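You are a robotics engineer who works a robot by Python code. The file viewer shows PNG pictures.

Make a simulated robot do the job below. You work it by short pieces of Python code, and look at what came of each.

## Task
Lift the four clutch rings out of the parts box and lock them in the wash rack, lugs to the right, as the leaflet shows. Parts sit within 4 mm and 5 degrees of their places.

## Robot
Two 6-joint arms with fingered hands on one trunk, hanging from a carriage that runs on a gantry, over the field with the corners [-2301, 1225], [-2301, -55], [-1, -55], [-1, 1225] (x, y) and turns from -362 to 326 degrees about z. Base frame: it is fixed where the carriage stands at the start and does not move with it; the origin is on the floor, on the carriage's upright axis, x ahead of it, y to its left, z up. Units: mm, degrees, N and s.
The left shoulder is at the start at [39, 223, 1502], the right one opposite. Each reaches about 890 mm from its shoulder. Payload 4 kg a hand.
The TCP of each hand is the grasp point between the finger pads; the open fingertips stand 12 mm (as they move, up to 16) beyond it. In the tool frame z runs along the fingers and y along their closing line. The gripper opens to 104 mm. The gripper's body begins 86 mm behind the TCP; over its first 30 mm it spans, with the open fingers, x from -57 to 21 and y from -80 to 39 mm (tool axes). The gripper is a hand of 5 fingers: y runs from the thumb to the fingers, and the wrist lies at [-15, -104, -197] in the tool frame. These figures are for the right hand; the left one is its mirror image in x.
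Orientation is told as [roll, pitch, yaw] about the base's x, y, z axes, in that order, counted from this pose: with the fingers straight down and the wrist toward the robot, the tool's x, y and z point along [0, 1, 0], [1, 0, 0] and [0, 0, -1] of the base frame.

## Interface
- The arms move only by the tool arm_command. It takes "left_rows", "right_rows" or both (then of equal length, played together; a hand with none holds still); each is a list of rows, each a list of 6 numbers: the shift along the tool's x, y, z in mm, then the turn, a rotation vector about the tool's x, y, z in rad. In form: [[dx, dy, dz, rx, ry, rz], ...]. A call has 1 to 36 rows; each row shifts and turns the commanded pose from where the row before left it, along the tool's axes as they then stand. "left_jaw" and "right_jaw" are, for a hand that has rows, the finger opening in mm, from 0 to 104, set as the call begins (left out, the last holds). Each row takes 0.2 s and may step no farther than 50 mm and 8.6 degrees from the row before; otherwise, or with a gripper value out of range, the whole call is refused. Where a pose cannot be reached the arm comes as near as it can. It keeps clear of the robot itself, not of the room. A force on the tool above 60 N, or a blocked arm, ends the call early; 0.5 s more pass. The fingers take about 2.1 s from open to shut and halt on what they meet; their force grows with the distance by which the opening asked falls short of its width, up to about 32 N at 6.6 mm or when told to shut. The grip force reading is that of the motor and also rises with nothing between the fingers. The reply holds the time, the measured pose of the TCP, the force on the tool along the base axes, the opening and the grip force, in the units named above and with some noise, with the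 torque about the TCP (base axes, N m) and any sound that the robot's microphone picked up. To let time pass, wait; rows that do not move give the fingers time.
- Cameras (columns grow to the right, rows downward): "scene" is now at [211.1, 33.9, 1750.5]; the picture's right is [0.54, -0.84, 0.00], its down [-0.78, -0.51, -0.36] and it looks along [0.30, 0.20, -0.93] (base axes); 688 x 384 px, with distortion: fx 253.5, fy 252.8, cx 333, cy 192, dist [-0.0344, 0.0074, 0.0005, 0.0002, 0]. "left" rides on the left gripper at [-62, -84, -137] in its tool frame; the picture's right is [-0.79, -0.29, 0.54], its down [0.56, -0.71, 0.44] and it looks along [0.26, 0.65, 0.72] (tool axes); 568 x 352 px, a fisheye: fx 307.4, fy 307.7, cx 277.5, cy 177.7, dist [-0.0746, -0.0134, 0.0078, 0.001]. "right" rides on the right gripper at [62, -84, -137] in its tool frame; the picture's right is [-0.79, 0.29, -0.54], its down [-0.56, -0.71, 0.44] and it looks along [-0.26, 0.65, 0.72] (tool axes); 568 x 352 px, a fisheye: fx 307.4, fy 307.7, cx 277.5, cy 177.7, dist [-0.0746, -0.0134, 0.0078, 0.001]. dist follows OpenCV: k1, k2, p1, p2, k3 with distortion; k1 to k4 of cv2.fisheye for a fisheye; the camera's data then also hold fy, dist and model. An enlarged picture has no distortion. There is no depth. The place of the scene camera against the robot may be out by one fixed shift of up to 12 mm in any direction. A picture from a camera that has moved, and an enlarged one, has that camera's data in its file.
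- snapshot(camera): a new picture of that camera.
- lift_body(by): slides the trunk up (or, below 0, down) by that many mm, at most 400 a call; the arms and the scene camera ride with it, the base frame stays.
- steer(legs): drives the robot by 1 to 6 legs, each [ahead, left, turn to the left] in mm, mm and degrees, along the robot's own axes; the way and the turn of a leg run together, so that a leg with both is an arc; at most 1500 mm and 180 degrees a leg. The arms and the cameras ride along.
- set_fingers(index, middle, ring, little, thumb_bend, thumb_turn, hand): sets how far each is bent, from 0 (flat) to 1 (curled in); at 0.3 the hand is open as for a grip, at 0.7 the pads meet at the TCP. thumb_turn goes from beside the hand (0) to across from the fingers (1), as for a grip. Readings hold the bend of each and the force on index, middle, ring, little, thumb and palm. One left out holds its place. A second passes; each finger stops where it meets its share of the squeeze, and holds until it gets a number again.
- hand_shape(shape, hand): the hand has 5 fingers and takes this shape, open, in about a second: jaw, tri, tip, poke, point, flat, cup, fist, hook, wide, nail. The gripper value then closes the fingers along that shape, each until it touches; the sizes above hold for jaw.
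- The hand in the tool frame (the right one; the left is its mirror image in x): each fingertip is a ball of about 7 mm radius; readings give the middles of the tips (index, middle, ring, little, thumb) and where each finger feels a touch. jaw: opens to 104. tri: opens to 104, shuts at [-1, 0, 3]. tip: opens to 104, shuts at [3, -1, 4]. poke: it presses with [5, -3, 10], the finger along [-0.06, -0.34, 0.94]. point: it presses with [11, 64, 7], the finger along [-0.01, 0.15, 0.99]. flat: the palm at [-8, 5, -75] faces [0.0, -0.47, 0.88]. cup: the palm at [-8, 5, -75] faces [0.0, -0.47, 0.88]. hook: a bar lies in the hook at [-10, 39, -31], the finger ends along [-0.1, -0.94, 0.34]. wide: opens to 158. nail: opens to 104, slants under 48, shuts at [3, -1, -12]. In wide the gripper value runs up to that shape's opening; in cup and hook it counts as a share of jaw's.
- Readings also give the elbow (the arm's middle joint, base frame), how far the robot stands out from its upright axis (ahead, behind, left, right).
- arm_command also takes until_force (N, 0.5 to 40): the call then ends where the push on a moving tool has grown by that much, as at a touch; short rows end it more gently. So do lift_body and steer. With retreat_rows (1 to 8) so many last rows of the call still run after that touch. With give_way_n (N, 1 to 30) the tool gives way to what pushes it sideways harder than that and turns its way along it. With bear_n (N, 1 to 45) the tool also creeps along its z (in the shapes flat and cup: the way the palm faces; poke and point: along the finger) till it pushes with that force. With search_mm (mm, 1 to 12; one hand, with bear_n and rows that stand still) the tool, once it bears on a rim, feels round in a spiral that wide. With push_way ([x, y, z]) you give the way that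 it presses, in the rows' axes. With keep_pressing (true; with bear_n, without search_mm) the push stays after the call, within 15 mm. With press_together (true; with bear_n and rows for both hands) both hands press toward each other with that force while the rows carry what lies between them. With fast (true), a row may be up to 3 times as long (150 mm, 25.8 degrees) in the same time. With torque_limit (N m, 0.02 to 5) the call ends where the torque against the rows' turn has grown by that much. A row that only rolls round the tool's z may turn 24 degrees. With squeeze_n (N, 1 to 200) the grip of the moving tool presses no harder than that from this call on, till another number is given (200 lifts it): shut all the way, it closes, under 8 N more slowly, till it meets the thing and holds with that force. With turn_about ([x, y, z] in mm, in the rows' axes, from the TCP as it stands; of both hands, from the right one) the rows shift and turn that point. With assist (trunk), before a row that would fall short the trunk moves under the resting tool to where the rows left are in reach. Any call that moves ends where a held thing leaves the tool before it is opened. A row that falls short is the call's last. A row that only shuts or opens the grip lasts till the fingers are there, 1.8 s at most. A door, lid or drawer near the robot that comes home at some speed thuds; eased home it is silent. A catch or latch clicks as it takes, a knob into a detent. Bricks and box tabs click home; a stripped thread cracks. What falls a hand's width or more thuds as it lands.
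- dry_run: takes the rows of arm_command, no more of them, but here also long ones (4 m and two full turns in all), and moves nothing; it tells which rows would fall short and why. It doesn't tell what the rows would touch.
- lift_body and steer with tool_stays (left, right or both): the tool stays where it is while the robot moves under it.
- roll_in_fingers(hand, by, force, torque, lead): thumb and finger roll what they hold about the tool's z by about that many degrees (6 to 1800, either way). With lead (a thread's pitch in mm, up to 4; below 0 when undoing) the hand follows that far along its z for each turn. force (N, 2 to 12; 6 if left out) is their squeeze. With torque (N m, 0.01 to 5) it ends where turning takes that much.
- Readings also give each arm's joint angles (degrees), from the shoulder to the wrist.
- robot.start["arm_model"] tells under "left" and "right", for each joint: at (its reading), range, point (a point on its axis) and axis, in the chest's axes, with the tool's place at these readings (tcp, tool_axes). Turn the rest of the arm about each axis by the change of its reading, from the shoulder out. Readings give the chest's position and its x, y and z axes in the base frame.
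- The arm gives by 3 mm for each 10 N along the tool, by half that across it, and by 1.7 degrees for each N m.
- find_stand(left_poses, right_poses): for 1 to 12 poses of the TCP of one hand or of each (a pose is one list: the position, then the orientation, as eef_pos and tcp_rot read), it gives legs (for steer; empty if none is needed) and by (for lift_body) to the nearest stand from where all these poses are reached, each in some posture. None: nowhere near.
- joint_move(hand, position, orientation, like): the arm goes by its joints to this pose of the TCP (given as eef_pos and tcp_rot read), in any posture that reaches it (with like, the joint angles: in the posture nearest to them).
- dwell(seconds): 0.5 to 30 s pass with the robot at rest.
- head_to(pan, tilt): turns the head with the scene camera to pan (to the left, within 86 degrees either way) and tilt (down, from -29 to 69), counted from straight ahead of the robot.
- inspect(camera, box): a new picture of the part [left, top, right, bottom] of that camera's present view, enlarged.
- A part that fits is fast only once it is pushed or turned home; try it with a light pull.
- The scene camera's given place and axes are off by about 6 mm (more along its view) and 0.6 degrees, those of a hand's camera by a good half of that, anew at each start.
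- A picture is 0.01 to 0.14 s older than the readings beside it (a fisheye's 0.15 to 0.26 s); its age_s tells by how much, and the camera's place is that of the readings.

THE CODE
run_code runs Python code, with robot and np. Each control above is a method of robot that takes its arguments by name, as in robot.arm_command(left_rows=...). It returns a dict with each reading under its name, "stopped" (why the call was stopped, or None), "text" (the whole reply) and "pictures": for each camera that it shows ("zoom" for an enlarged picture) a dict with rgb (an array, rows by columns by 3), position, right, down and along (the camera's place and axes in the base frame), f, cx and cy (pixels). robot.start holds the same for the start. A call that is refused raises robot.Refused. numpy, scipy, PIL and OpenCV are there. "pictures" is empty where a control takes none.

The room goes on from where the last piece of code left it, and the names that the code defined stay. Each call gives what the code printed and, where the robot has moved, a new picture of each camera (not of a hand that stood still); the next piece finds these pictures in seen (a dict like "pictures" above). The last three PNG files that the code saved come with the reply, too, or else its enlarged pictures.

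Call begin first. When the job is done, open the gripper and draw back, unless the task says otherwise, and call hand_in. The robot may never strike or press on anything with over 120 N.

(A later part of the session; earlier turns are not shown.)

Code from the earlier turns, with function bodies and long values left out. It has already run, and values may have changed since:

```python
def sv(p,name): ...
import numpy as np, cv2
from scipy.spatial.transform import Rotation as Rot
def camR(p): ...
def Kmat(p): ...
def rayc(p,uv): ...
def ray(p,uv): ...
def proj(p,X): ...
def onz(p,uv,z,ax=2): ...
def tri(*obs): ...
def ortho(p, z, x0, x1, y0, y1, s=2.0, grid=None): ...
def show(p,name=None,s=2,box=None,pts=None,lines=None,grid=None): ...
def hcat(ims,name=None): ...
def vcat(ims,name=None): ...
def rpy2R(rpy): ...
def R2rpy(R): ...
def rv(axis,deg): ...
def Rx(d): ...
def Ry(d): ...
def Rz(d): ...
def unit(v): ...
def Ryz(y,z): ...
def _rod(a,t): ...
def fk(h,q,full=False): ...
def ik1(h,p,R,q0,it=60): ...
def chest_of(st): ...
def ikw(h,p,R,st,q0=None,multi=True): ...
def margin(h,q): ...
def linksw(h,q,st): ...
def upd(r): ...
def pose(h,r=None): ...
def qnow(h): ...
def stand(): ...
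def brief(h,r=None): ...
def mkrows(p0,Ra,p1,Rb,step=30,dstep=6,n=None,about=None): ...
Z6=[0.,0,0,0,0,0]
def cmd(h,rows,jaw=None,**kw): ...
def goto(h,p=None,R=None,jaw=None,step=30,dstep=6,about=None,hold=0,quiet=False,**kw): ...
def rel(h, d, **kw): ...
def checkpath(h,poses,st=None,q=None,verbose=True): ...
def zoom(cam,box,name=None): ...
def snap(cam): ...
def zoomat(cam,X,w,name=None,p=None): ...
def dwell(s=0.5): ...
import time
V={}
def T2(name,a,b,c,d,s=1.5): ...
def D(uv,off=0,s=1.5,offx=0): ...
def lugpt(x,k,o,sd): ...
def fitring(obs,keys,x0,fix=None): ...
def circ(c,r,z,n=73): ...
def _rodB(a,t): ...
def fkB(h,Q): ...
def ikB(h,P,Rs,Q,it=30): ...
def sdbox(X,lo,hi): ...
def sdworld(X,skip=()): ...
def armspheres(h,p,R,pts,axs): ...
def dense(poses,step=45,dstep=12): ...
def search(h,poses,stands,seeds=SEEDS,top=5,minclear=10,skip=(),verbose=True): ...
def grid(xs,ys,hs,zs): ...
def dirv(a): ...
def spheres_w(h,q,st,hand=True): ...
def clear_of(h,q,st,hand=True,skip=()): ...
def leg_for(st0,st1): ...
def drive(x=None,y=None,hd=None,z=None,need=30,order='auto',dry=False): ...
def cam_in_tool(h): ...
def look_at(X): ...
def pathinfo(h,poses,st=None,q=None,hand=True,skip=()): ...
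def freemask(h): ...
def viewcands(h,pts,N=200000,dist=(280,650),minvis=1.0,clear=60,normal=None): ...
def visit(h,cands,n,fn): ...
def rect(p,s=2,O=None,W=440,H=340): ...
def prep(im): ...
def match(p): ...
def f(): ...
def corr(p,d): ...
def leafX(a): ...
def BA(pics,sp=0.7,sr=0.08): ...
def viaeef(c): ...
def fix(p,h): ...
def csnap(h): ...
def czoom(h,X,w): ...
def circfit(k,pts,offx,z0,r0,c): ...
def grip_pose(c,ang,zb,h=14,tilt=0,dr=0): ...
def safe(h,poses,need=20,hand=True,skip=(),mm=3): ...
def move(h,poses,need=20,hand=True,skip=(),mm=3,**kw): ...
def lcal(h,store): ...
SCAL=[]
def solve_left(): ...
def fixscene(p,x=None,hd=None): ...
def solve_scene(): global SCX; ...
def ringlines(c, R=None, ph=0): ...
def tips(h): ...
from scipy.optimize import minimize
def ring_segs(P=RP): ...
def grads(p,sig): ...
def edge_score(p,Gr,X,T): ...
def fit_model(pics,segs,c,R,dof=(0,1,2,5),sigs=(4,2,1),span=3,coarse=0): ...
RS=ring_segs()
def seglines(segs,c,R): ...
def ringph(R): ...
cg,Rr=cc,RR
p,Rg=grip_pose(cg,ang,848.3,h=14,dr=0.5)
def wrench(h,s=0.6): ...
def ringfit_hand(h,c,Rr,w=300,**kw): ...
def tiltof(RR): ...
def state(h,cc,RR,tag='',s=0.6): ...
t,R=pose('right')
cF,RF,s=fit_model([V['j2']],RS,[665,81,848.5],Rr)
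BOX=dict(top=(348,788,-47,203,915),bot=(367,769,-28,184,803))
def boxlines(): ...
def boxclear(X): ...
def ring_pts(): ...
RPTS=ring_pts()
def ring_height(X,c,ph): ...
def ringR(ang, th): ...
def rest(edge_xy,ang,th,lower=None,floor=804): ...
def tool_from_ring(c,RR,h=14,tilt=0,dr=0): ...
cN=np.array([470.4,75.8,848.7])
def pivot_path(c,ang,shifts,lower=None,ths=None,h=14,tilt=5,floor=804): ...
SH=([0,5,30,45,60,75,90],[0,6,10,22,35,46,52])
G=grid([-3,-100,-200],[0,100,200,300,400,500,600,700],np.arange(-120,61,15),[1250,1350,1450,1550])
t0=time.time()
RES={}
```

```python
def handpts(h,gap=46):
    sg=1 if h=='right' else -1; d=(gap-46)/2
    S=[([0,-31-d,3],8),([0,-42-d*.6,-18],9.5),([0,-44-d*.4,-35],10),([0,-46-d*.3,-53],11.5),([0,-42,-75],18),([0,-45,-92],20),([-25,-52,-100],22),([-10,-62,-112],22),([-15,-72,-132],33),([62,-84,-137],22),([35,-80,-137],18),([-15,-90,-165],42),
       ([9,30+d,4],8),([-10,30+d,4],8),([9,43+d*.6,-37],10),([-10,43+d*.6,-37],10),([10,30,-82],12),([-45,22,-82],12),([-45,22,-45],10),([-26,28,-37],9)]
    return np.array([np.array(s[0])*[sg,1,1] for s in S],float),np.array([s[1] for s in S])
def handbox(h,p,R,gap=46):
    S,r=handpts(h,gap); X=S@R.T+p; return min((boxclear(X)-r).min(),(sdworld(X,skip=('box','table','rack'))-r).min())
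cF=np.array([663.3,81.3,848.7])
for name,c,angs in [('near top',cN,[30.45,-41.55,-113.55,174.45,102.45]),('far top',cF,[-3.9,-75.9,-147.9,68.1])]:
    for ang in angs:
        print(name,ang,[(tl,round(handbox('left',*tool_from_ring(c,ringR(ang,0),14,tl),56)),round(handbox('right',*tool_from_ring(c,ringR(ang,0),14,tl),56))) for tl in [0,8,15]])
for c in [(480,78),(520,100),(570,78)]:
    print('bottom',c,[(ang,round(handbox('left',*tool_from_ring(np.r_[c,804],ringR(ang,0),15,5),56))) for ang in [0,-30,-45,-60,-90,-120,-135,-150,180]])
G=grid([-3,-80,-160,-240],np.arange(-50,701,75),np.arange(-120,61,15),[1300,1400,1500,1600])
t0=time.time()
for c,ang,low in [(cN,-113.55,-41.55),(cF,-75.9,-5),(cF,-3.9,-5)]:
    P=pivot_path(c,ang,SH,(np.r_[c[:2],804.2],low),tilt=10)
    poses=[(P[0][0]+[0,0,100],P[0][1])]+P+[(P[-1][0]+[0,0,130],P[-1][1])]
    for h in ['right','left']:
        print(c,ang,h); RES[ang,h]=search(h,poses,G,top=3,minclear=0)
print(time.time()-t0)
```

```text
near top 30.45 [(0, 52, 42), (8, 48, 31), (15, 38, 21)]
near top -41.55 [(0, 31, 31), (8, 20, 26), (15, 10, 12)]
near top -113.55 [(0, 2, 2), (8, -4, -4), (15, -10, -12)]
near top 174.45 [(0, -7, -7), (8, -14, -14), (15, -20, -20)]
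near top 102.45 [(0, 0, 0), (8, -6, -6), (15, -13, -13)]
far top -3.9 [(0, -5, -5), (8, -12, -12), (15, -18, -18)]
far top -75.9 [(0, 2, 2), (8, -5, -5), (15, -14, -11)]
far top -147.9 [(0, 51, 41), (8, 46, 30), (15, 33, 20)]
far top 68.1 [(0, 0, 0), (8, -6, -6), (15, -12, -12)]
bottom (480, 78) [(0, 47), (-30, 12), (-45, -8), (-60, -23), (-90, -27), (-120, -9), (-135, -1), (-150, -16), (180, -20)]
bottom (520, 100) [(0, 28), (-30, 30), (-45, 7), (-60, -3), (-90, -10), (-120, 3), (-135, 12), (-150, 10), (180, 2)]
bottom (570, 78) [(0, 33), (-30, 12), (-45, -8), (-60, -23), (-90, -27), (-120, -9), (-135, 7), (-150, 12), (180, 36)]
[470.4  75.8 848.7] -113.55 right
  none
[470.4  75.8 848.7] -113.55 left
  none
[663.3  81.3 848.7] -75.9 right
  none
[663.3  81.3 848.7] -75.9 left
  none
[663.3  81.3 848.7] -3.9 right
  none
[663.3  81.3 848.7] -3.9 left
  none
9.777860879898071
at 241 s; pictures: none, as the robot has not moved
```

```python
def tool_from_ring(c,RR,h=14,tilt=0,dr=0,roll=0):
    Rt=Ryz([-1,0,0],[0,0,-1])@Rx(tilt)@Ry(roll); return c+RR@[66.5+dr,0,h],RR@Rt
for name,c,angs in [('near top',cN,[30.45,-41.55,-113.55,174.45,102.45]),('far top',cF,[-3.9,-75.9,-147.9,68.1])]:
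    for ang in angs:
        print(name,ang,[(tl,round(handbox('left',*tool_from_ring(c,ringR(ang,0),14,tl),56)),round(handbox('right',*tool_from_ring(c,ringR(ang,0),14,tl),56))) for tl in [0,8,15]])
for c in [(480,78),(520,100),(570,78)]:
    print('bottom',c,[(ang,round(handbox('left',*tool_from_ring(np.r_[c,804],ringR(ang,0),16,8),56))) for ang in [0,-30,-45,-60,-90,-120,-135,-150,180]])
t0=time.time()
for c,ang,low in [(cN,30.45,-41.55),(cN,-41.55,-41.55),(cN,-113.55,-41.55),(cF,-75.9,-5),(cF,-3.9,-5)]:
    P=pivot_path(c,ang,SH,(np.r_[c[:2],804.2],low),tilt=8)
    poses=[(P[0][0]+[0,0,100],P[0][1])]+P+[(P[-1][0]+[0,0,100],P[-1][1])]
    for h in ['right','left']:
        print(c,ang,h); RES[ang,h]=search(h,poses,G,top=3,minclear=0)
print(time.time()-t0)
```

```text
near top 30.45 [(0, 52, 42), (8, 55, 52), (15, 57, 56)]
near top -41.55 [(0, 31, 31), (8, 34, 34), (15, 36, 36)]
near top -113.55 [(0, 2, 2), (8, 6, 6), (15, 10, 10)]
near top 174.45 [(0, -7, -7), (8, -3, -3), (15, 1, 1)]
near top 102.45 [(0, 0, 0), (8, 4, 4), (15, 8, 8)]
far top -3.9 [(0, -5, -5), (8, -1, -1), (15, 3, 3)]
far top -75.9 [(0, 2, 2), (8, 6, 6), (15, 10, 10)]
far top -147.9 [(0, 51, 41), (8, 53, 51), (15, 55, 55)]
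far top 68.1 [(0, 0, 0), (8, 4, 4), (15, 8, 8)]
bottom (480, 78) [(0, 58), (-30, 28), (-45, 11), (-60, 0), (-90, -8), (-120, 6), (-135, 17), (-150, 7), (180, -1)]
bottom (520, 100) [(0, 43), (-30, 49), (-45, 32), (-60, 21), (-90, 14), (-120, 28), (-135, 31), (-150, 36), (180, 34)]
bottom (570, 78) [(0, 58), (-30, 28), (-45, 11), (-60, 0), (-90, -8), (-120, 6), (-135, 24), (-150, 30), (180, 58)]
[470.4  75.8 848.7] 30.45 right
  n 1
   [ -80.  100.   60. 1500.] mm 0 sv 35 cl 42 [   4.   38.    0.   80.   50. -113. -155.] [-66.  37.   0. 116. -73. -42. -56.]
[470.4  75.8 848.7] 30.45 left
  n 34
   [ -80.  -50.  -60. 1500.] mm 19 sv 38 cl 42 [ -40.   74.    0.   79.  116.  -60. -123.] [-34.   6.   0. 115. -56. -88. -80.]
   [-160.  100.  -60. 1400.] mm 13 sv 41 cl 39 [   1.   63.    0.   76.   92.  -91. -103.] [  -1.    4.    0.  108.  -58. -100. -105.]
   [ -80.  325.  -75. 1500.] mm 13 sv 28 cl 42 [  3.  47.   0.  74.  77. -81. -90.] [  15.   -4.    0.   70.  -63. -102.  -77.]
[470.4  75.8 848.7] -41.55 right
  n 16
   [ -80.  250.   45. 1500.] mm 23 sv 30 cl 42 [ -11.   57.    0.   76.   89.  -82. -113.] [-19.  -0.   0. 106. -62. -85. -89.]
   [  -3.  325.   45. 1500.] mm 17 sv 34 cl 42 [ -46.   77.    0.   87.  117.  -54. -122.] [-38.  -1.   0. 117. -63. -81. -82.]
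   [  -3.  400.   30. 1500.] mm 24 sv 24 cl 42 [  -6.   54.    0.   74.   81.  -91. -125.] [-35.   3.   0. 115. -60. -71. -90.]
[470.4  75.8 848.7] -41.55 left
  n 5
   [  -3.  400. -105. 1500.] mm 13 sv 31 cl 42 [ -16.   60.    0.   77.   86.  -87. -134.] [-53.  16.   0. 119. -58. -63. -75.]
   [  -3.  325.  -90. 1500.] mm 11 sv 51 cl 42 [  -2.   44.    0.   83.   65. -104. -135.] [-52.   7.   0. 120. -66. -47. -85.]
   [  -3.  175.  -90. 1600.] mm 3 sv 34 cl 42 [ -24.   44.    0.   82.   66.  -83. -144.] [-63.  11.   0.  95. -99. -45. -35.]
[470.4  75.8 848.7] -113.55 right
  n 5
   [  -3.  550.    0. 1400.] mm 4 sv 39 cl 42 [ 17.  47.   0.  75.  73. -90. -76.] [  39.   -1.    0.   50.  -60. -111.  -77.]
   [  -3.  550.  -15. 1300.] mm 3 sv 22 cl 42 [  45.   24.    0.   69.   50. -112.  -78.] [  55.  -17.    0.   36.  -69. -110.  -81.]
   [  -3.  625.    0. 1300.] mm 1 sv 35 cl 42 [  30.   55.    0.   66.   77. -101.  -80.] [  44.    7.    0.   59.  -59. -114.  -93.]
[470.4  75.8 848.7] -113.55 left
  n 33
   [  -3.  175.  -60. 1600.] mm 18 sv 46 cl 42 [  5.  -5.   0.  70. -28. -93. 131.] [-33.  55.   0.  85. 139. -50.  65.]
   [ -80.  100.  -45. 1500.] mm 14 sv 50 cl 21 [  11.   -6.    0.   80.  -33. -101.  110.] [-14.  61.   0.  83. 128. -69.  82.]
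   [  -3.  100.  -60. 1600.] mm 11 sv 37 cl 38 [ -6.  -1.   0.  82. -24. -94. 129.] [-41.  59.   0.  77. 153. -56.  51.]
[663.3  81.3 848.7] -75.9 right
  n 2
   [ -80.  175.   45. 1300.] mm 1 sv 26 cl 42 [ 28.  60.   0.  62.  80. -97. -79.] [  49.   13.    0.   49.  -54. -114.  -87.]
   [  -3.  325.   30. 1300.] mm 0 sv 35 cl 34 [  30.   55.    0.   66.   77. -105.  -87.] [  35.    6.    0.   75.  -61. -112. -102.]
[663.3  81.3 848.7] -75.9 left
  none
[663.3  81.3 848.7] -3.9 right
  none
[663.3  81.3 848.7] -3.9 left
  none
23.65722894668579
at 241 s; pictures: none, as the robot has not moved
```

```python
st=stand(); c,C=chest_of(st)
move('right',[([560,200,1130],rpy2R([0,0,-10]))])
drive(-480,300,0,1500)
look_at([100,50,850]); dwell(0.6); lcal('scene',SCAL)
move('right',[([110,-30,1070],rpy2R([0,0,-10]))]); dwell(0.6)
V['m']=csnap('right'); V['m1']=czoom('right',[200,30,880],200); V['m2']=czoom('right',[100,115,812],70)
move('right',[([-60,-20,1030],rpy2R([0,-10,-10]))]); dwell(0.6)
V['n']=csnap('right'); V['n1']=czoom('right',[200,30,880],150); V['n2']=czoom('right',[20,30,880],200);V['n3']=czoom('right',[100,115,812],60)
vcat([hcat([show(V['m1'],s=1.4),show(V['m2'],s=1.4)]),hcat([show(V['n1'],s=1.4),show(V['n2'],s=1.4)])],'a.png')
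```

```text
path {'q': array([  8.9,  35.9,   0. , 114.6,  20.2, -87.2,  31.5]), 'mm': 23, 'cl': 194, 'sv': 63}
right t=242 stop: None pos [ 560.9  199.2 1132.1] rot [ 0.   0.  -9.6] F [0.3 0.8 0.5] M [ 0.   -0.01 -0.03] gap 70.8 grip 0.1 ff [0.  0.1 0.  0.  0.  0. ] q [  8.6  36.5   0.  114.9  20.8 -87.   31.6]
   > right joints allow a turn about the tool's z of: [70.0, -110.0]
drive clearance 116
stand [-484.5   296.4     0.09 1496.9 ]
1017 806 136 [-1.26  2.31]
path {'q': array([ 20.7,   5.8,   0. ,  88.5,  -0.5, -72.8,   9.8]), 'mm': 28, 'cl': 131, 'sv': 71}
right t=252 stop: None pos [ 111.1  -30.5 1071. ] rot [  0.2   0.1 -10. ] F [-0.1 -0.1 -0.4] M [-0.02  0.02  0.  ] gap 70.8 grip 0.0 ff [0.  0.  0.1 0.  0.1 0. ] q [ 21.    5.8   0.   88.3  -0.4 -73.   10. ]
   > right joints allow a turn about the tool's z of: [120.0, -110.0]
path {'q': array([-15.5,   5.9,   0. , 117.7,  -5.5, -56.3,  15.2]), 'mm': 26, 'cl': 98, 'sv': 90}
right t=254 stop: None pos [ -61.5  -18.2 1028.8] rot [  0.1 -10.2 -10. ] F [ 0.2 -0.4 -0.1] M [-0.03  0.01 -0.03] gap 70.8 grip 0.0 ff [0.1 0.  0.  0.  0.1 0. ] q [-15.9   5.6   0.  117.8  -5.6 -55.9  15.1]
   > right joints allow a turn about the tool's z of: [70.0, -130.0]
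at 254 s; pictures: scene, right, left, a.png
```

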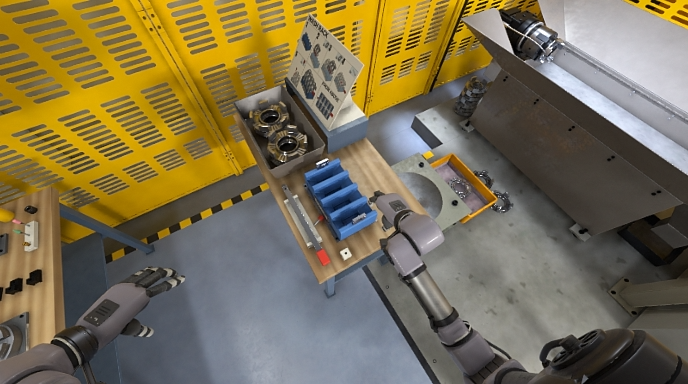

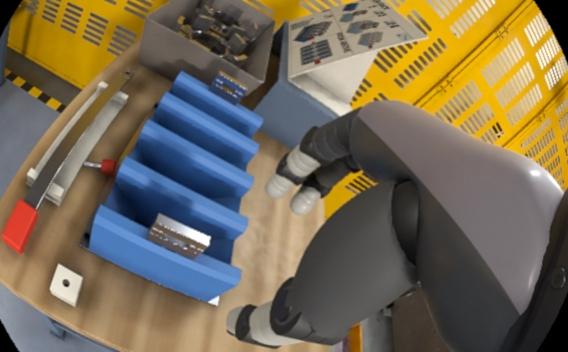

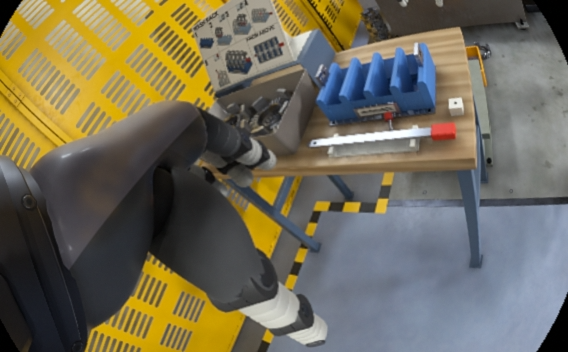

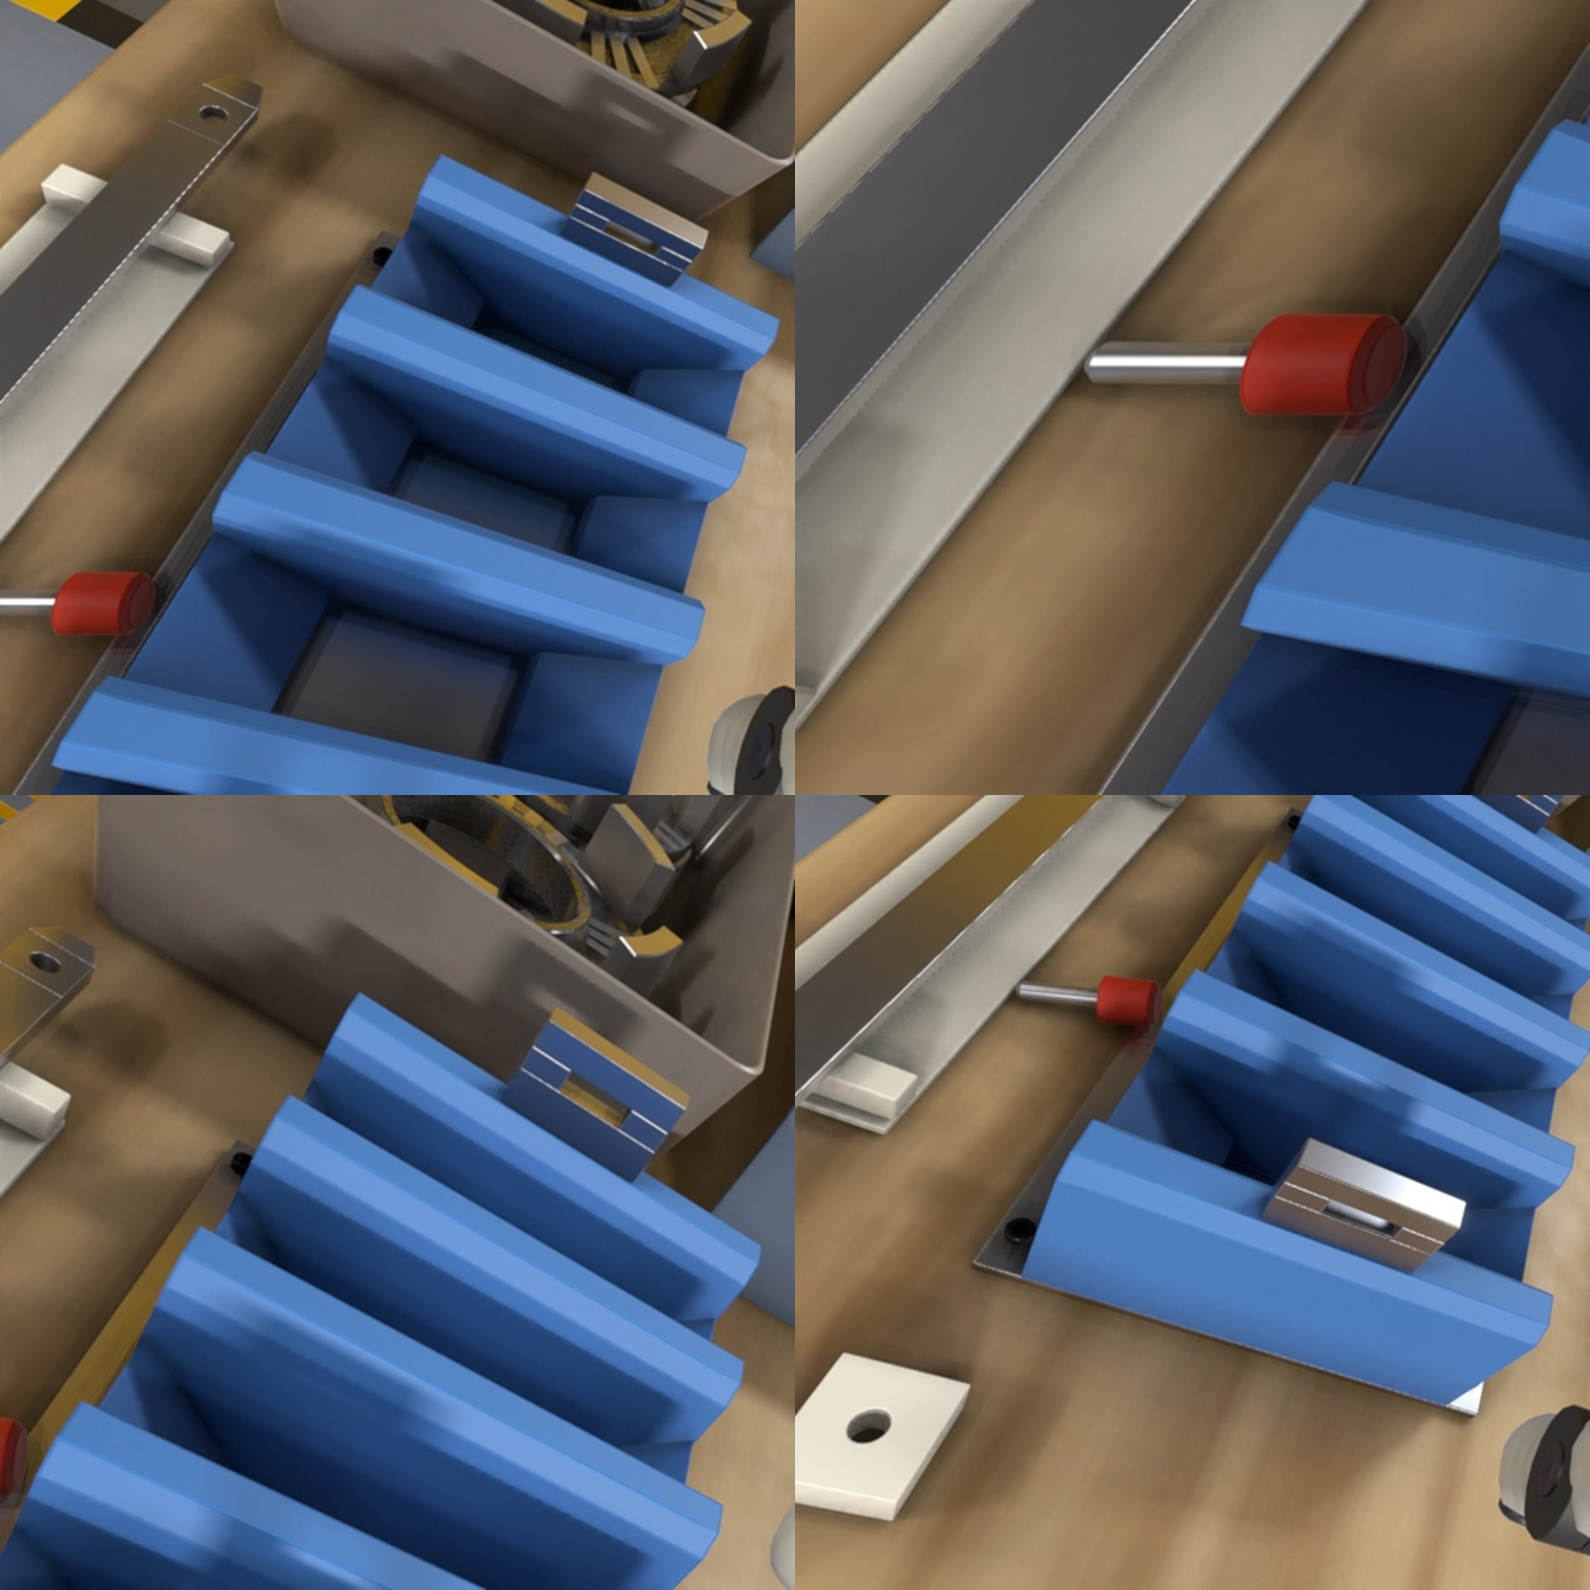

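```python
solve_scene()
def M14(k,u,v):
    ox={'m1':(0,0),'m2':(795,0),'n1':(0,795),'n2':(795,795)}[k]; return (V[k],((u-ox[0]+.5)/1.4-.5,(v-ox[1]+.5)/1.4-.5))
def H15(u,v): return (V['hR'],D((u,v),0,1.5,852))
def TT(name,*o): X,e=tri(*o); print(name,X,e); return X
TT('bar hole',M14('m1',213,113),M14('n1',45,962),H15(1022,610))
TT('far eye top LF',M14('m1',594,173),M14('n1',555,1008),H15(1436,342))
TT('far eye top RF',M14('m1',707,230),M14('n1',690,1097),H15(1541,261))
TT('far eye top RN',M14('m1',703,248),M14('n1',685,1111),H15(1554,277))
TT('far eye slot TL',M14('m1',611,219),M14('n1',570,1072))
TT('far eye slot TR',M14('m1',661,244),M14('n1',631,1112))
TT('far eye slot BR',M14('m1',657,256),M14('n1',623,1128))
TT('div1 top L far',M14('m1',442,155),M14('n1',360,993))
TT('div2 top L far',M14('m1',358,285),M14('n1',290,1096))
TT('div3 top L far',M14('m1',252,452),M14('n1',202,1228),M14('n2',1197,970))
TT('div4 top L far',M14('m1',110,677),M14('n1',82,1403))
TT('div2 top R far',M14('m1',746,449),M14('n1',744,1363))
TT('div3 top R far',M14('m1',704,608),M14('n1',722,1507))
TT('pin tip',M14('m2',1087,364),M14('n2',1016,990))
TT('pin knob end',M14('m2',1384,365),M14('n2',1159,1001))
TT('plate FL',M14('m1',383,232),M14('n1',239,1139),H15(1255,458))
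V['nL']=czoom('left',[130,40,860],130); V['ns']=czoom('scene',[110,60,860],120)
hcat([show(V['nL'],s=1.6),show(V['ns'],s=1.5)],'a.png')
```

```text
scene 3.0554663787514085 [ 1.95 -3.28 -3.95 -0.    0.24 -0.14 -4.66  4.9  -3.23]
[[ 0.18  0.1  -0.23 -0.02  0.04  0.01]
 [ 0.02  0.02  0.18  0.    0.01  0.02]
 [ 0.35 -0.04 -0.17 -0.01  0.03 -0.03]
 [-0.52 -0.13  0.19  0.03 -0.07 -0.01]]
bar hole [288.82 176.5  824.67] [2.7, 1.7, 1.7]
far eye top LF [276.19  31.69 922.36] [3.7, 1.5, 2.7]
far eye top RF [276.46 -19.65 922.58] [2.4, 1.7, 2.2]
far eye top RN [266.66 -20.02 922.56] [3.2, 1.8, 1.8]
far eye slot TL [272.28  16.55 906.98] [2.0, 2.5]
far eye slot TR [272.26  -6.82 906.9 ] [1.1, 1.3]
far eye slot BR [269.62  -7.63 901.47] [1.6, 2.1]
div1 top L far [280.2   85.47 884.34] [1.4, 1.8]
div2 top L far [211.12  85.42 883.82] [1.6, 1.9]
div3 top L far [144.84  89.32 847.72] [19.6, 64.5, 53.2]
div4 top L far [ 75.38  85.14 879.49] [3.4, 3.9]
div2 top R far [209.8  -75.45 885.04] [1.3, 1.6]
div3 top R far [141.25 -75.66 884.08] [1.0, 1.3]
pin tip [ 92.62 144.89 799.99] [2.6, 1.2]
pin knob end [103.47  97.27 817.62] [2.9, 1.4]
plate FL [281.58 100.18 804.9 ] [2.7, 1.3, 1.8]
at 254 s; pictures: a.png
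```

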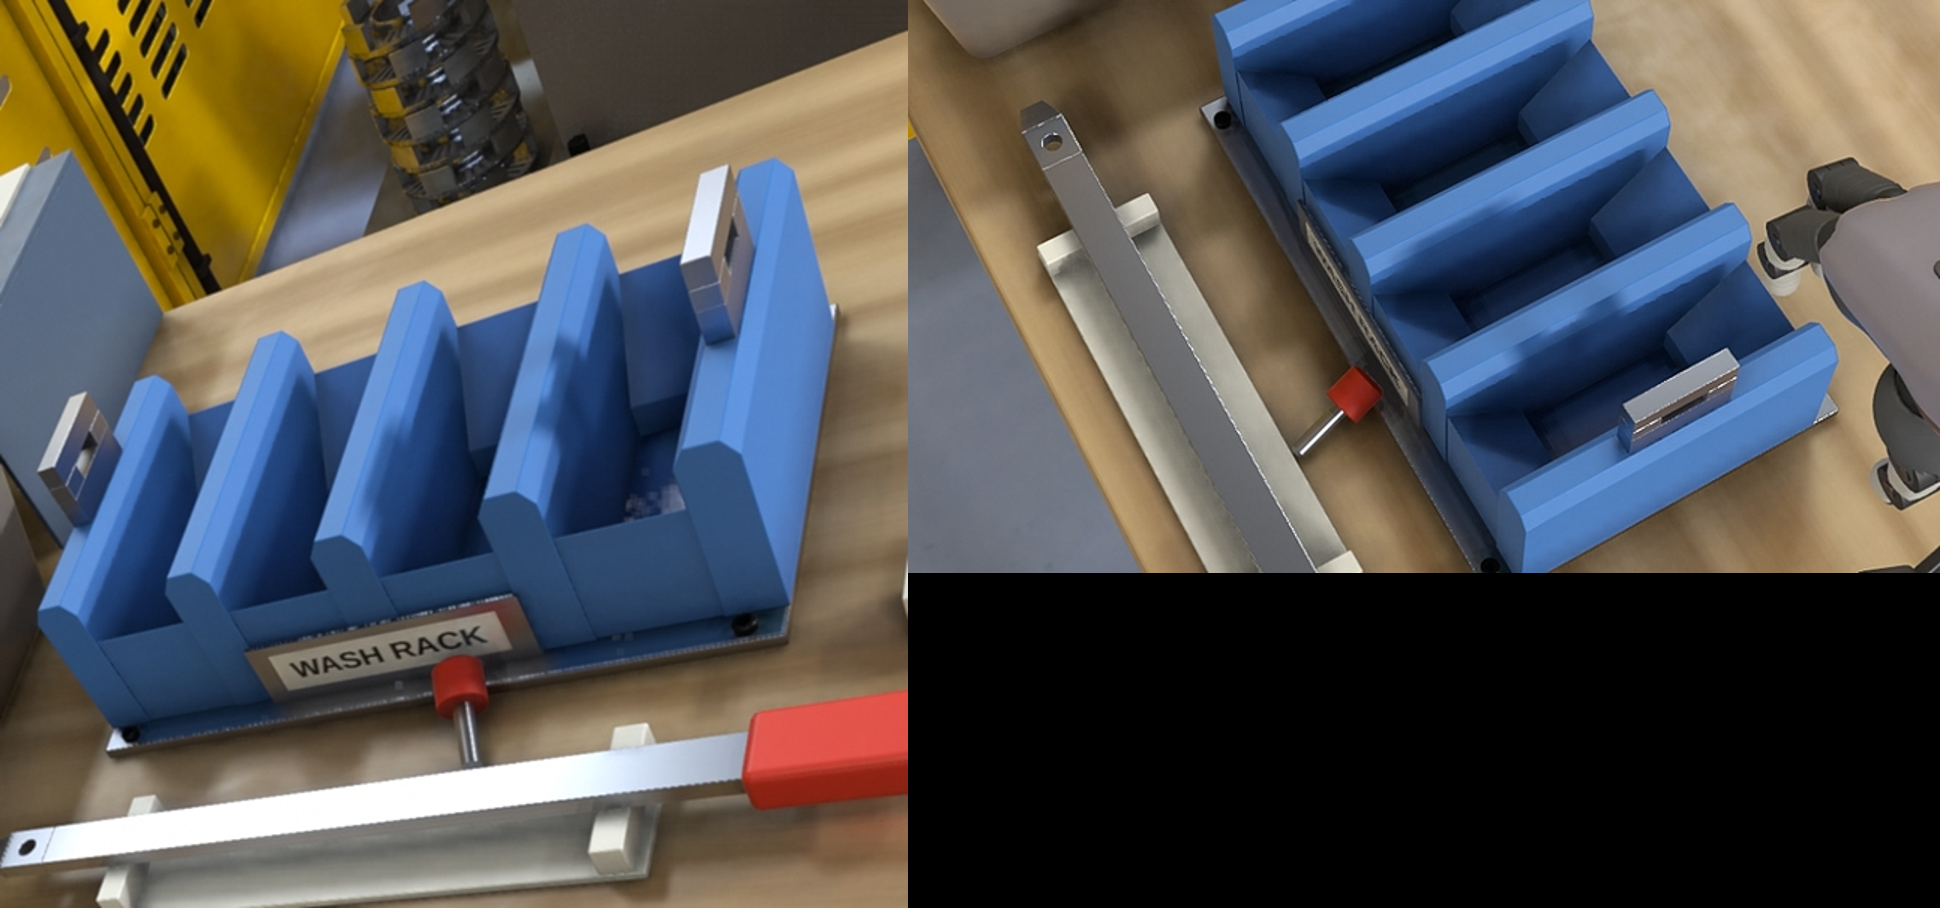

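```python
K=dict(P=68.7,T=20.5,tw=10.,zt=887.,zc=879.,W=80.,zs=851.,si=40.,zi=812.,ex=138.3,et=9.5,ew=25.7,ez=922.,sw=11.7,s0=901.,s1=910.,pl=149.,pw=95.,pz=804.)
def rack_edges(K):
    E=[]
    for i in range(5):
        x=(i-2)*K['P']; prof=[(-K['T']/2,K['zs']),(-K['T']/2,K['zc']),(-K['tw']/2,K['zt']),(K['tw']/2,K['zt']),(K['T']/2,K['zc']),(K['T']/2,K['zs'])]
        for a,z in prof[1:5]: E.append(([x+a,-K['W'],z],[x+a,K['W'],z]))
        for y in [-K['W'],K['W']]:
            for a,b in zip(prof[:-1],prof[1:]): E.append(([x+a[0],y,a[1]],[x+b[0],y,b[1]]))
    for i in range(4):
        x=(i-1.5)*K['P']; hw=(K['P']-K['T'])/2
        for s in [-1,1]:
            E.append(([x-hw,s*K['W'],K['zs']],[x+hw,s*K['W'],K['zs']])); E.append(([x-hw,s*K['si'],K['zi']],[x+hw,s*K['si'],K['zi']]))
            for xx in [x-hw,x+hw]: E.append(([xx,s*K['W'],K['zs']],[xx,s*K['si'],K['zi']]))
    def loop(pts): E.extend(zip(pts,pts[1:]+pts[:1]))
    for s in [-1,1]:
        x=s*K['ex']; t=K['et']/2; w=K['ew']
        loop([[x-t,-w,K['ez']],[x+t,-w,K['ez']],[x+t,w,K['ez']],[x-t,w,K['ez']]])
        loop([[x-t,-K['sw'],K['s0']],[x-t,K['sw'],K['s0']],[x-t,K['sw'],K['s1']],[x-t,-K['sw'],K['s1']]])
        for y in [-w,w]: E.append(([x-t,y,K['zt']],[x-t,y,K['ez']]))
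    loop([[-K['pl'],-K['pw'],K['pz']],[K['pl'],-K['pw'],K['pz']],[K['pl'],K['pw'],K['pz']],[-K['pl'],K['pw'],K['pz']]])
    return np.array(E,float)
def segs_of(E,n=None,step=5):
    M=[];T=[]
    for a,b in E:
        k=n or max(2,int(np.linalg.norm(b-a)/step))
        for i in range(k): M.append(a+(b-a)*(i+.5)/k); T.append((b-a)/k)
    return np.array(M),np.array(T)
NS={k:max(2,int(np.linalg.norm(b-a)/5)) for k,(a,b) in enumerate(rack_edges(K))}
def rack_segs(K):
    E=rack_edges(K); E[:,:,2]-=880; M=[];T=[]
    for k,(a,b) in enumerate(E):
        n=NS[k] if NS[k]<12 else 12
        f=(np.arange(n)+.5)/n; M.append(a+np.outer(f,b-a)); T.append(np.tile((b-a)/n,(n,1)))
    return np.vstack(M),np.vstack(T)
keys=['m1','n1','n2','hR','nL','ns']; poses_={k:(np.array([133.,6,880]),np.eye(3)) for k in keys}
for it in range(2):
    S=rack_segs(K)
    for k in keys:
        cc,RR,s=fit_model([V[k]],S,*poses_[k],sigs=(4,2,1.2) if it==0 else (1.5,)); poses_[k]=(cc,RR); print(k,cc,round(ringph(RR),2),round(s,2))
    data=[(V[k],grads(V[k],1.3),*poses_[k]) for k in keys]
    for key in [k for k in K if k!='zt']*2:
        vals=K[key]+np.arange(-1,1.01,0.05)*(0.8 if key=='P' else 8 if key in('zs','si','zi') else 3); sc=[]
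        for v in vals:
            M,T=rack_segs({**K,key:v}); sc.append(sum(edge_score(p_,G_,M@RR.T+cc,T@RR.T) for p_,G_,cc,RR in data))
        K[key]=round(float(vals[int(np.argmax(sc))]),2)
    print(K)
def racklines(cc,RR): return [(np.linspace(a,b,6)-[0,0,880])@RR.T+cc for a,b in rack_edges(K)]
vcat([hcat([show(V[k],s=1.3,lines=racklines(*poses_[k])) for k in kk]) for kk in [['m1','n2'],['n1','nL']]],'a.png')
```

```text
m1 [133.34   4.38 883.46] 0.27 0.5
n1 [133.03   6.32 880.36] 0.14 0.36
n2 [132.43   6.48 881.78] 0.26 0.53
hR [133.39   6.25 883.56] 0.18 0.47
nL [132.99   8.05 880.78] 0.14 0.65
ns [129.31   5.12 885.79] -0.01 0.58
{'P': 68.86, 'T': 22.15, 'tw': 11.5, 'zt': 887.0, 'zc': 878.4, 'W': 79.7, 'zs': 859.4, 'si': 40.0, 'zi': 819.6, 'ex': 137.85, 'et': 9.8, 'ew': 26.0, 'ez': 921.7, 'sw': 11.4, 's0': 902.35, 's1': 910.75, 'pl': 149.45, 'pw': 95.0, 'pz': 805.5}
m1 [133.67   4.66 882.13] 0.1 0.52
n1 [132.36   6.45 880.77] 0.19 0.38
n2 [132.75   6.74 880.84] 0.32 0.57
hR [133.37   6.71 882.45] 0.11 0.48
nL [133.08   7.76 880.7 ] 0.16 0.72
ns [130.29   4.79 882.66] 0.01 0.61
{'P': 68.94, 'T': 22.15, 'tw': 11.95, 'zt': 887.0, 'zc': 878.85, 'W': 79.55, 'zs': 859.4, 'si': 40.0, 'zi': 820.8, 'ex': 137.85, 'et': 9.95, 'ew': 26.0, 'ez': 921.85, 'sw': 11.4, 's0': 902.8, 's1': 911.2, 'pl': 149.75, 'pw': 94.7, 'pz': 806.25}
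at 254 s; pictures: a.png
```

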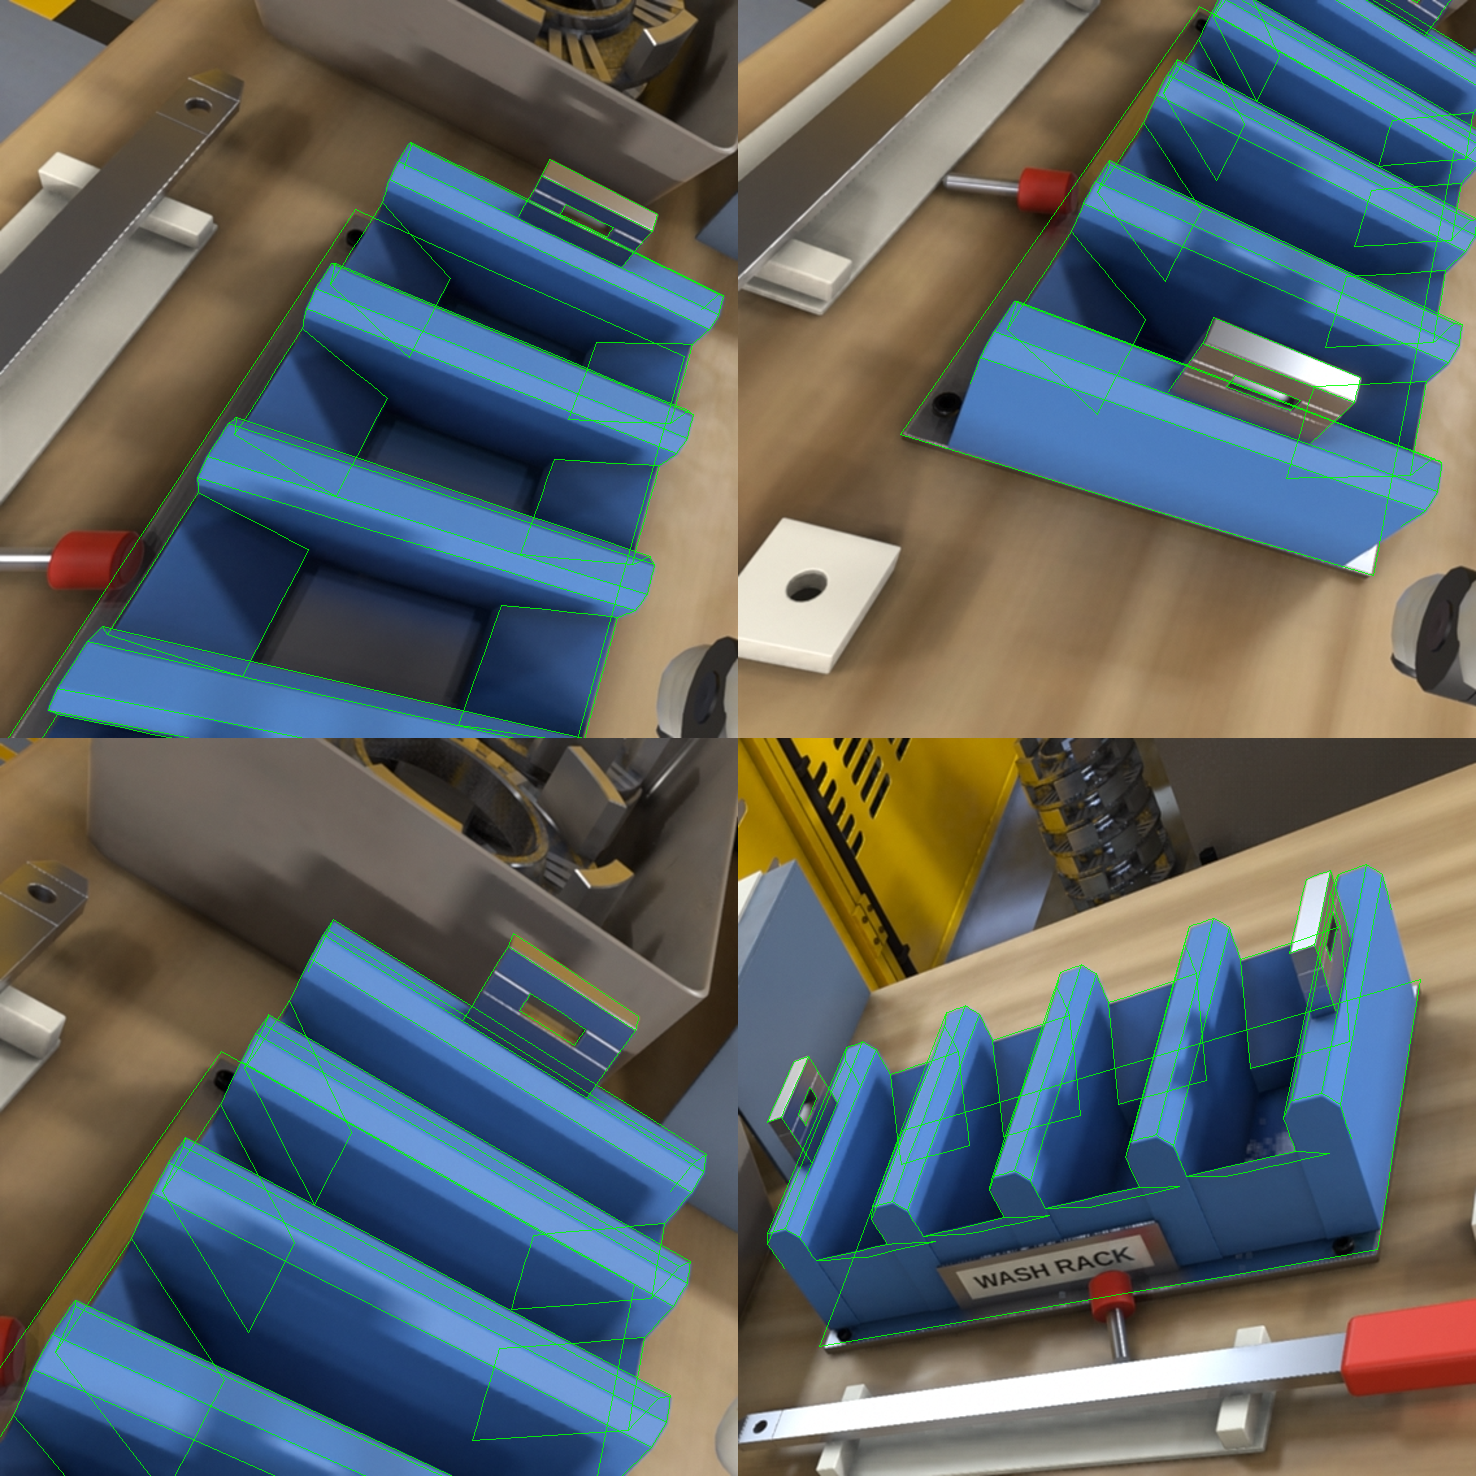

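```python
RK=(np.array([133.0,6.2,881.5]),Rz(0.15))
def redmask(p):
    a=p['rgb'].astype(float); return (a[...,0]>1.8*a[...,1]+5)&(a[...,0]>1.8*a[...,2]+5)&(a[...,0]>55)
def frame_from_axis(a):
    a=unit(a); x=unit(np.cross([0,0,1],a)) if abs(a[2])<0.9 else unit(np.cross([0,1,0],a)); return np.array([x,np.cross(a,x),a]).T
PIN=dict(rk=10.,lk=21.,rs=3.2,ls=30.)
def cyl_sil(p,c,a,r,z0,z1,n=8):
    d=unit(c+a*(z0+z1)/2-p['position']); s=unit(np.cross(a,d)); M=[];T=[]
    for sg in [-1,1]:
        for f in (np.arange(n)+.5)/n: M.append(c+a*(z0+(z1-z0)*f)+sg*r*s); T.append(a*(z1-z0)/n)
    return M,T,s,np.cross(s,a)
def pin_segs(p,c,a,P=PIN):
    # c: knob centre, a: direction to the tip
    M,T,s,w=cyl_sil(p,c,a,P['rk'],-P['lk']/2+2,P['lk']/2-2); M2,T2,_,_=cyl_sil(p,c,a,P['rs'],P['lk']/2+3,P['lk']/2+P['ls']-2,10); M+=M2;T+=T2
    toward=(p['position']-c)@a>0
    for z,far,rr,n in [(-P['lk']/2+0.7,toward,P['rk']-0.7,9),(P['lk']/2-0.7,not toward,P['rk']-0.7,9),(P['lk']/2+P['ls'],not toward,P['rs']-1,3)]:
        for t in np.linspace(-1.2,1.2,n):
            ww=w*np.sign(w@(c-p['position']))*(-1 if far else 1); M.append(c+a*z+rr*(np.sin(t)*s+np.cos(t)*ww)); T.append((np.cos(t)*s-np.sin(t)*ww)*rr*0.25)
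    return np.array(M),np.array(T)
def fit_pin(pics,c,a,sigs=(5,2.5,1.3),dims=False):
    F=frame_from_axis(a); v=np.zeros(9 if dims else 5)
    def mk(v):
        P=dict(PIN)
        if dims:
            for k,d in zip(P,v[5:]): P[k]+=d*0.5
        return c+v[:3],unit(F@[v[3]*0.03,v[4]*0.03,1]),P
    for sg in sigs:
        Gs=[grads(p,sg) for p in pics]
        f=lambda v:-sum(edge_score(p,G,*pin_segs(p,*mk(v))) for p,G in zip(pics,Gs))
        for rep in range(2): v=minimize(f,v,method='Nelder-Mead',options=dict(initial_simplex=np.vstack([v,v+np.eye(len(v))*sg*0.3]),xatol=0.02,fatol=1e-5,maxfev=900)).x
    return mk(v)+(-f(v)/len(pics),)
def pinlines(p,c,a,P=PIN):
    M,T=pin_segs(p,c,a,P); return [np.array([m-t/2,m+t/2]) for m,t in zip(M,T)]
def adj(k):
    # shift a picture's camera so that the rack fitted in it sits at RK
    q=dict(V[k]); cc,RR=poses_[k]; q['position']=q['position']+(RK[0]-cc); return q
V['m2a']=dict(V['m2'],position=V['m2']['position']+RK[0]-poses_['m1'][0]); V['n3a']=dict(V['n3'],position=V['n3']['position']+RK[0]-poses_['n2'][0])
pp=[V['m2a'],V['n3a'],adj('nL'),adj('ns')]
pc,pa,Pn,s=fit_pin(pp,np.array([101,107.,814]),unit([-10.5,47.5,-12]),dims=True); print(pc,pa,Pn,s); PIN.update(Pn)
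n2a=adj('n2'); nsa=adj('ns')
q=[((u-795+.5)/1.4-.5,(v-795+.5)/1.4-.5) for u,v in [(868,1425),(843,1353),(970,1384),(893,1503),(893,1520)]]
print(onz(n2a,np.array(q),824))
ims=[]
for p_ in pp:
    u,v=proj(p_,pc+pa*12); w=np.linalg.norm(proj(p_,pc+pa*45)-proj(p_,pc-pa*15))*0.75+15
    ims.append(show(p_,s=200/w,box=[int(u-w),int(v-w),int(u+w),int(v+w)],lines=pinlines(p_,pc,pa)))
hcat(ims,'a.png')
G=grid([-300,-400,-500,-600,-700],np.arange(-50,501,75),np.arange(-75,16,15),[1250,1350,1450])
xt=unit([pa[0],pa[1],0]); Rp=Ryz(np.cross([0,0,-1],xt),[0,0,-1])@Ry(-5)
aT=Rp.T@pa; print('pin axis in tool',aT)
for yaw in [0,-25,-50]:
    Rh=Rot.align_vectors([[0,0,-1],dirv(yaw+90)],[aT,[0,1,0]],weights=[10,1])[0].as_matrix()
    print(yaw,R2rpy(Rh),Rh[:,2]); search('left',[(pc+[0,0,120],Rp),(pc,Rp),(pc+[0,20,160],Rp),([-73,97,960],Rh),([-73,97,848],Rh),([-130,97,880],Rh)],G,top=3,minclear=-5)
```

```text
[100.69 107.75 813.56] [-0.26  0.94 -0.23] {'rk': np.float64(10.04276624459286), 'lk': np.float64(20.492532540252192), 'rs': np.float64(2.1016517297436854), 'ls': np.float64(29.92096524385763)} 0.9615627393053647
[[-72.17  95.37 824.  ]
 [-56.67 110.93 824.  ]
 [-56.34  79.37 824.  ]
 [-88.32  79.68 824.  ]
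 [-91.97  77.47 824.  ]]
pin axis in tool [0.99 0.   0.14]
0 [-81.89   0.    90.  ] [ 0.99 -0.   -0.14]
  none
-25 [-81.89   0.    65.  ] [ 0.9  -0.42 -0.14]
  none
-50 [-81.89   0.    40.  ] [ 0.64 -0.76 -0.14]
  none
at 254 s; pictures: a.png
```

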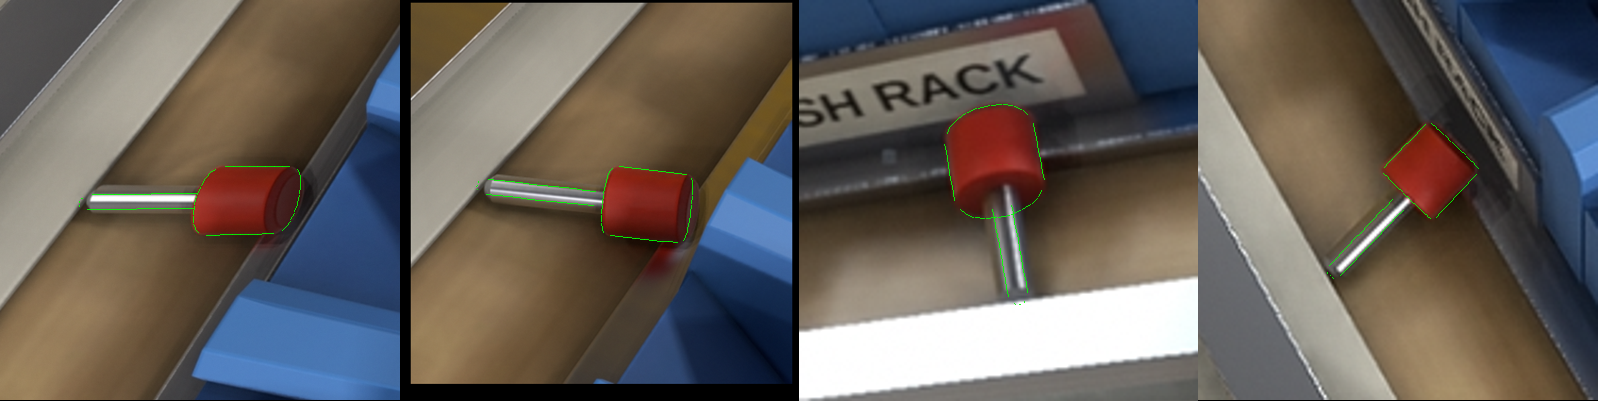

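```python
PIN['rs']=3.4
HOLE=np.array([-72.3,95.5,823.5])
G=grid([-200,-300,-400,-500,-600,-700,-800],np.arange(-50,701,75),np.arange(-90,31,15),[1100,1200,1300,1400,1500])
print('pick'); search('left',[(pc+[0,0,200],Rp),(pc,Rp)],G,top=6,minclear=-5)
for yaw in [0,-25,-50,-75]:
    Rh=Rot.align_vectors([[0,0,-1],dirv(yaw+90)],[aT,[0,1,0]],weights=[10,1])[0].as_matrix()
    print(yaw); search('left',[([-73,97,960],Rh),([-73,97,848],Rh),([-130,97,880],Rh)],G,top=3,minclear=-15)
```

```text
pick
  none
0
  n 225
   [-800.  -50.  -30. 1300.] mm 33 sv 66 cl 55 [  8.  16.   0.  98. 119.  72. -24.] [  1.  10.   0.  94. 108.  69. -12.]
   [-800.  -50.  -30. 1200.] mm 32 sv 82 cl 55 [ 11.  22.   0. 111. 128.  82. -37.] [ -0.  15.   0. 112. 118.  77. -28.]
   [-800.  -50.  -45. 1400.] mm 35 sv 45 cl 55 [ -4.  29.   0.  87. 124.  80.   1.] [ -6.  19.   0.  77. 113.  76.  12.]
-25
  n 449
   [-800.  250.  -60. 1300.] mm 35 sv 74 cl 67 [  1.  28.   0. 102. 127.  80. -18.] [ -3.  15.   0.  96. 113.  74. -10.]
   [-700.  100.  -60. 1400.] mm 35 sv 71 cl 67 [-27.  27.   0. 109. 119.  80.   4.] [-25.  12.   0.  96. 102.  72.  13.]
   [-700.  -50.  -45. 1400.] mm 35 sv 59 cl 67 [-31.  35.   0. 108. 121.  67.   9.] [-30.  19.   0.  96. 101.  59.  19.]
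-50
  n 549
   [-700.  475.  -90. 1400.] mm 36 sv 55 cl 55 [-13.  34.   0.  93. 128.  78.   5.] [ -7.  19.   0.  79. 111.  72.  12.]
   [-700.  325.  -75. 1400.] mm 37 sv 59 cl 55 [-22.  30.   0. 104. 121.  69.   3.] [-18.  14.   0.  91. 102.  62.  11.]
   [-700.   25.  -45. 1400.] mm 36 sv 55 cl 55 [ -30.   33.    0.   83.  -97.  -39. -132.] [ -28.   24.    0.   70. -118.  -43. -117.]
-75
  n 662
   [-700.  325.  -75. 1400.] mm 36 sv 52 cl 25 [ -30.   37.    0.   79.  -92.  -41. -130.] [ -24.   25.    0.   67. -112.  -43. -120.]
   [-600.  475.  -90. 1400.] mm 37 sv 53 cl 25 [-27.  32.   0. 107. 119.  61.   6.] [-21.  14.   0.  92.  98.  53.  13.]
   [-800.   25.  -15. 1100.] mm 35 sv 54 cl 25 [ 27.  19.   0. 102.  45. -48.  66.] [ 12.  18.   0. 109.  46. -40.  63.]
at 254 s; pictures: none, as the robot has not moved
```

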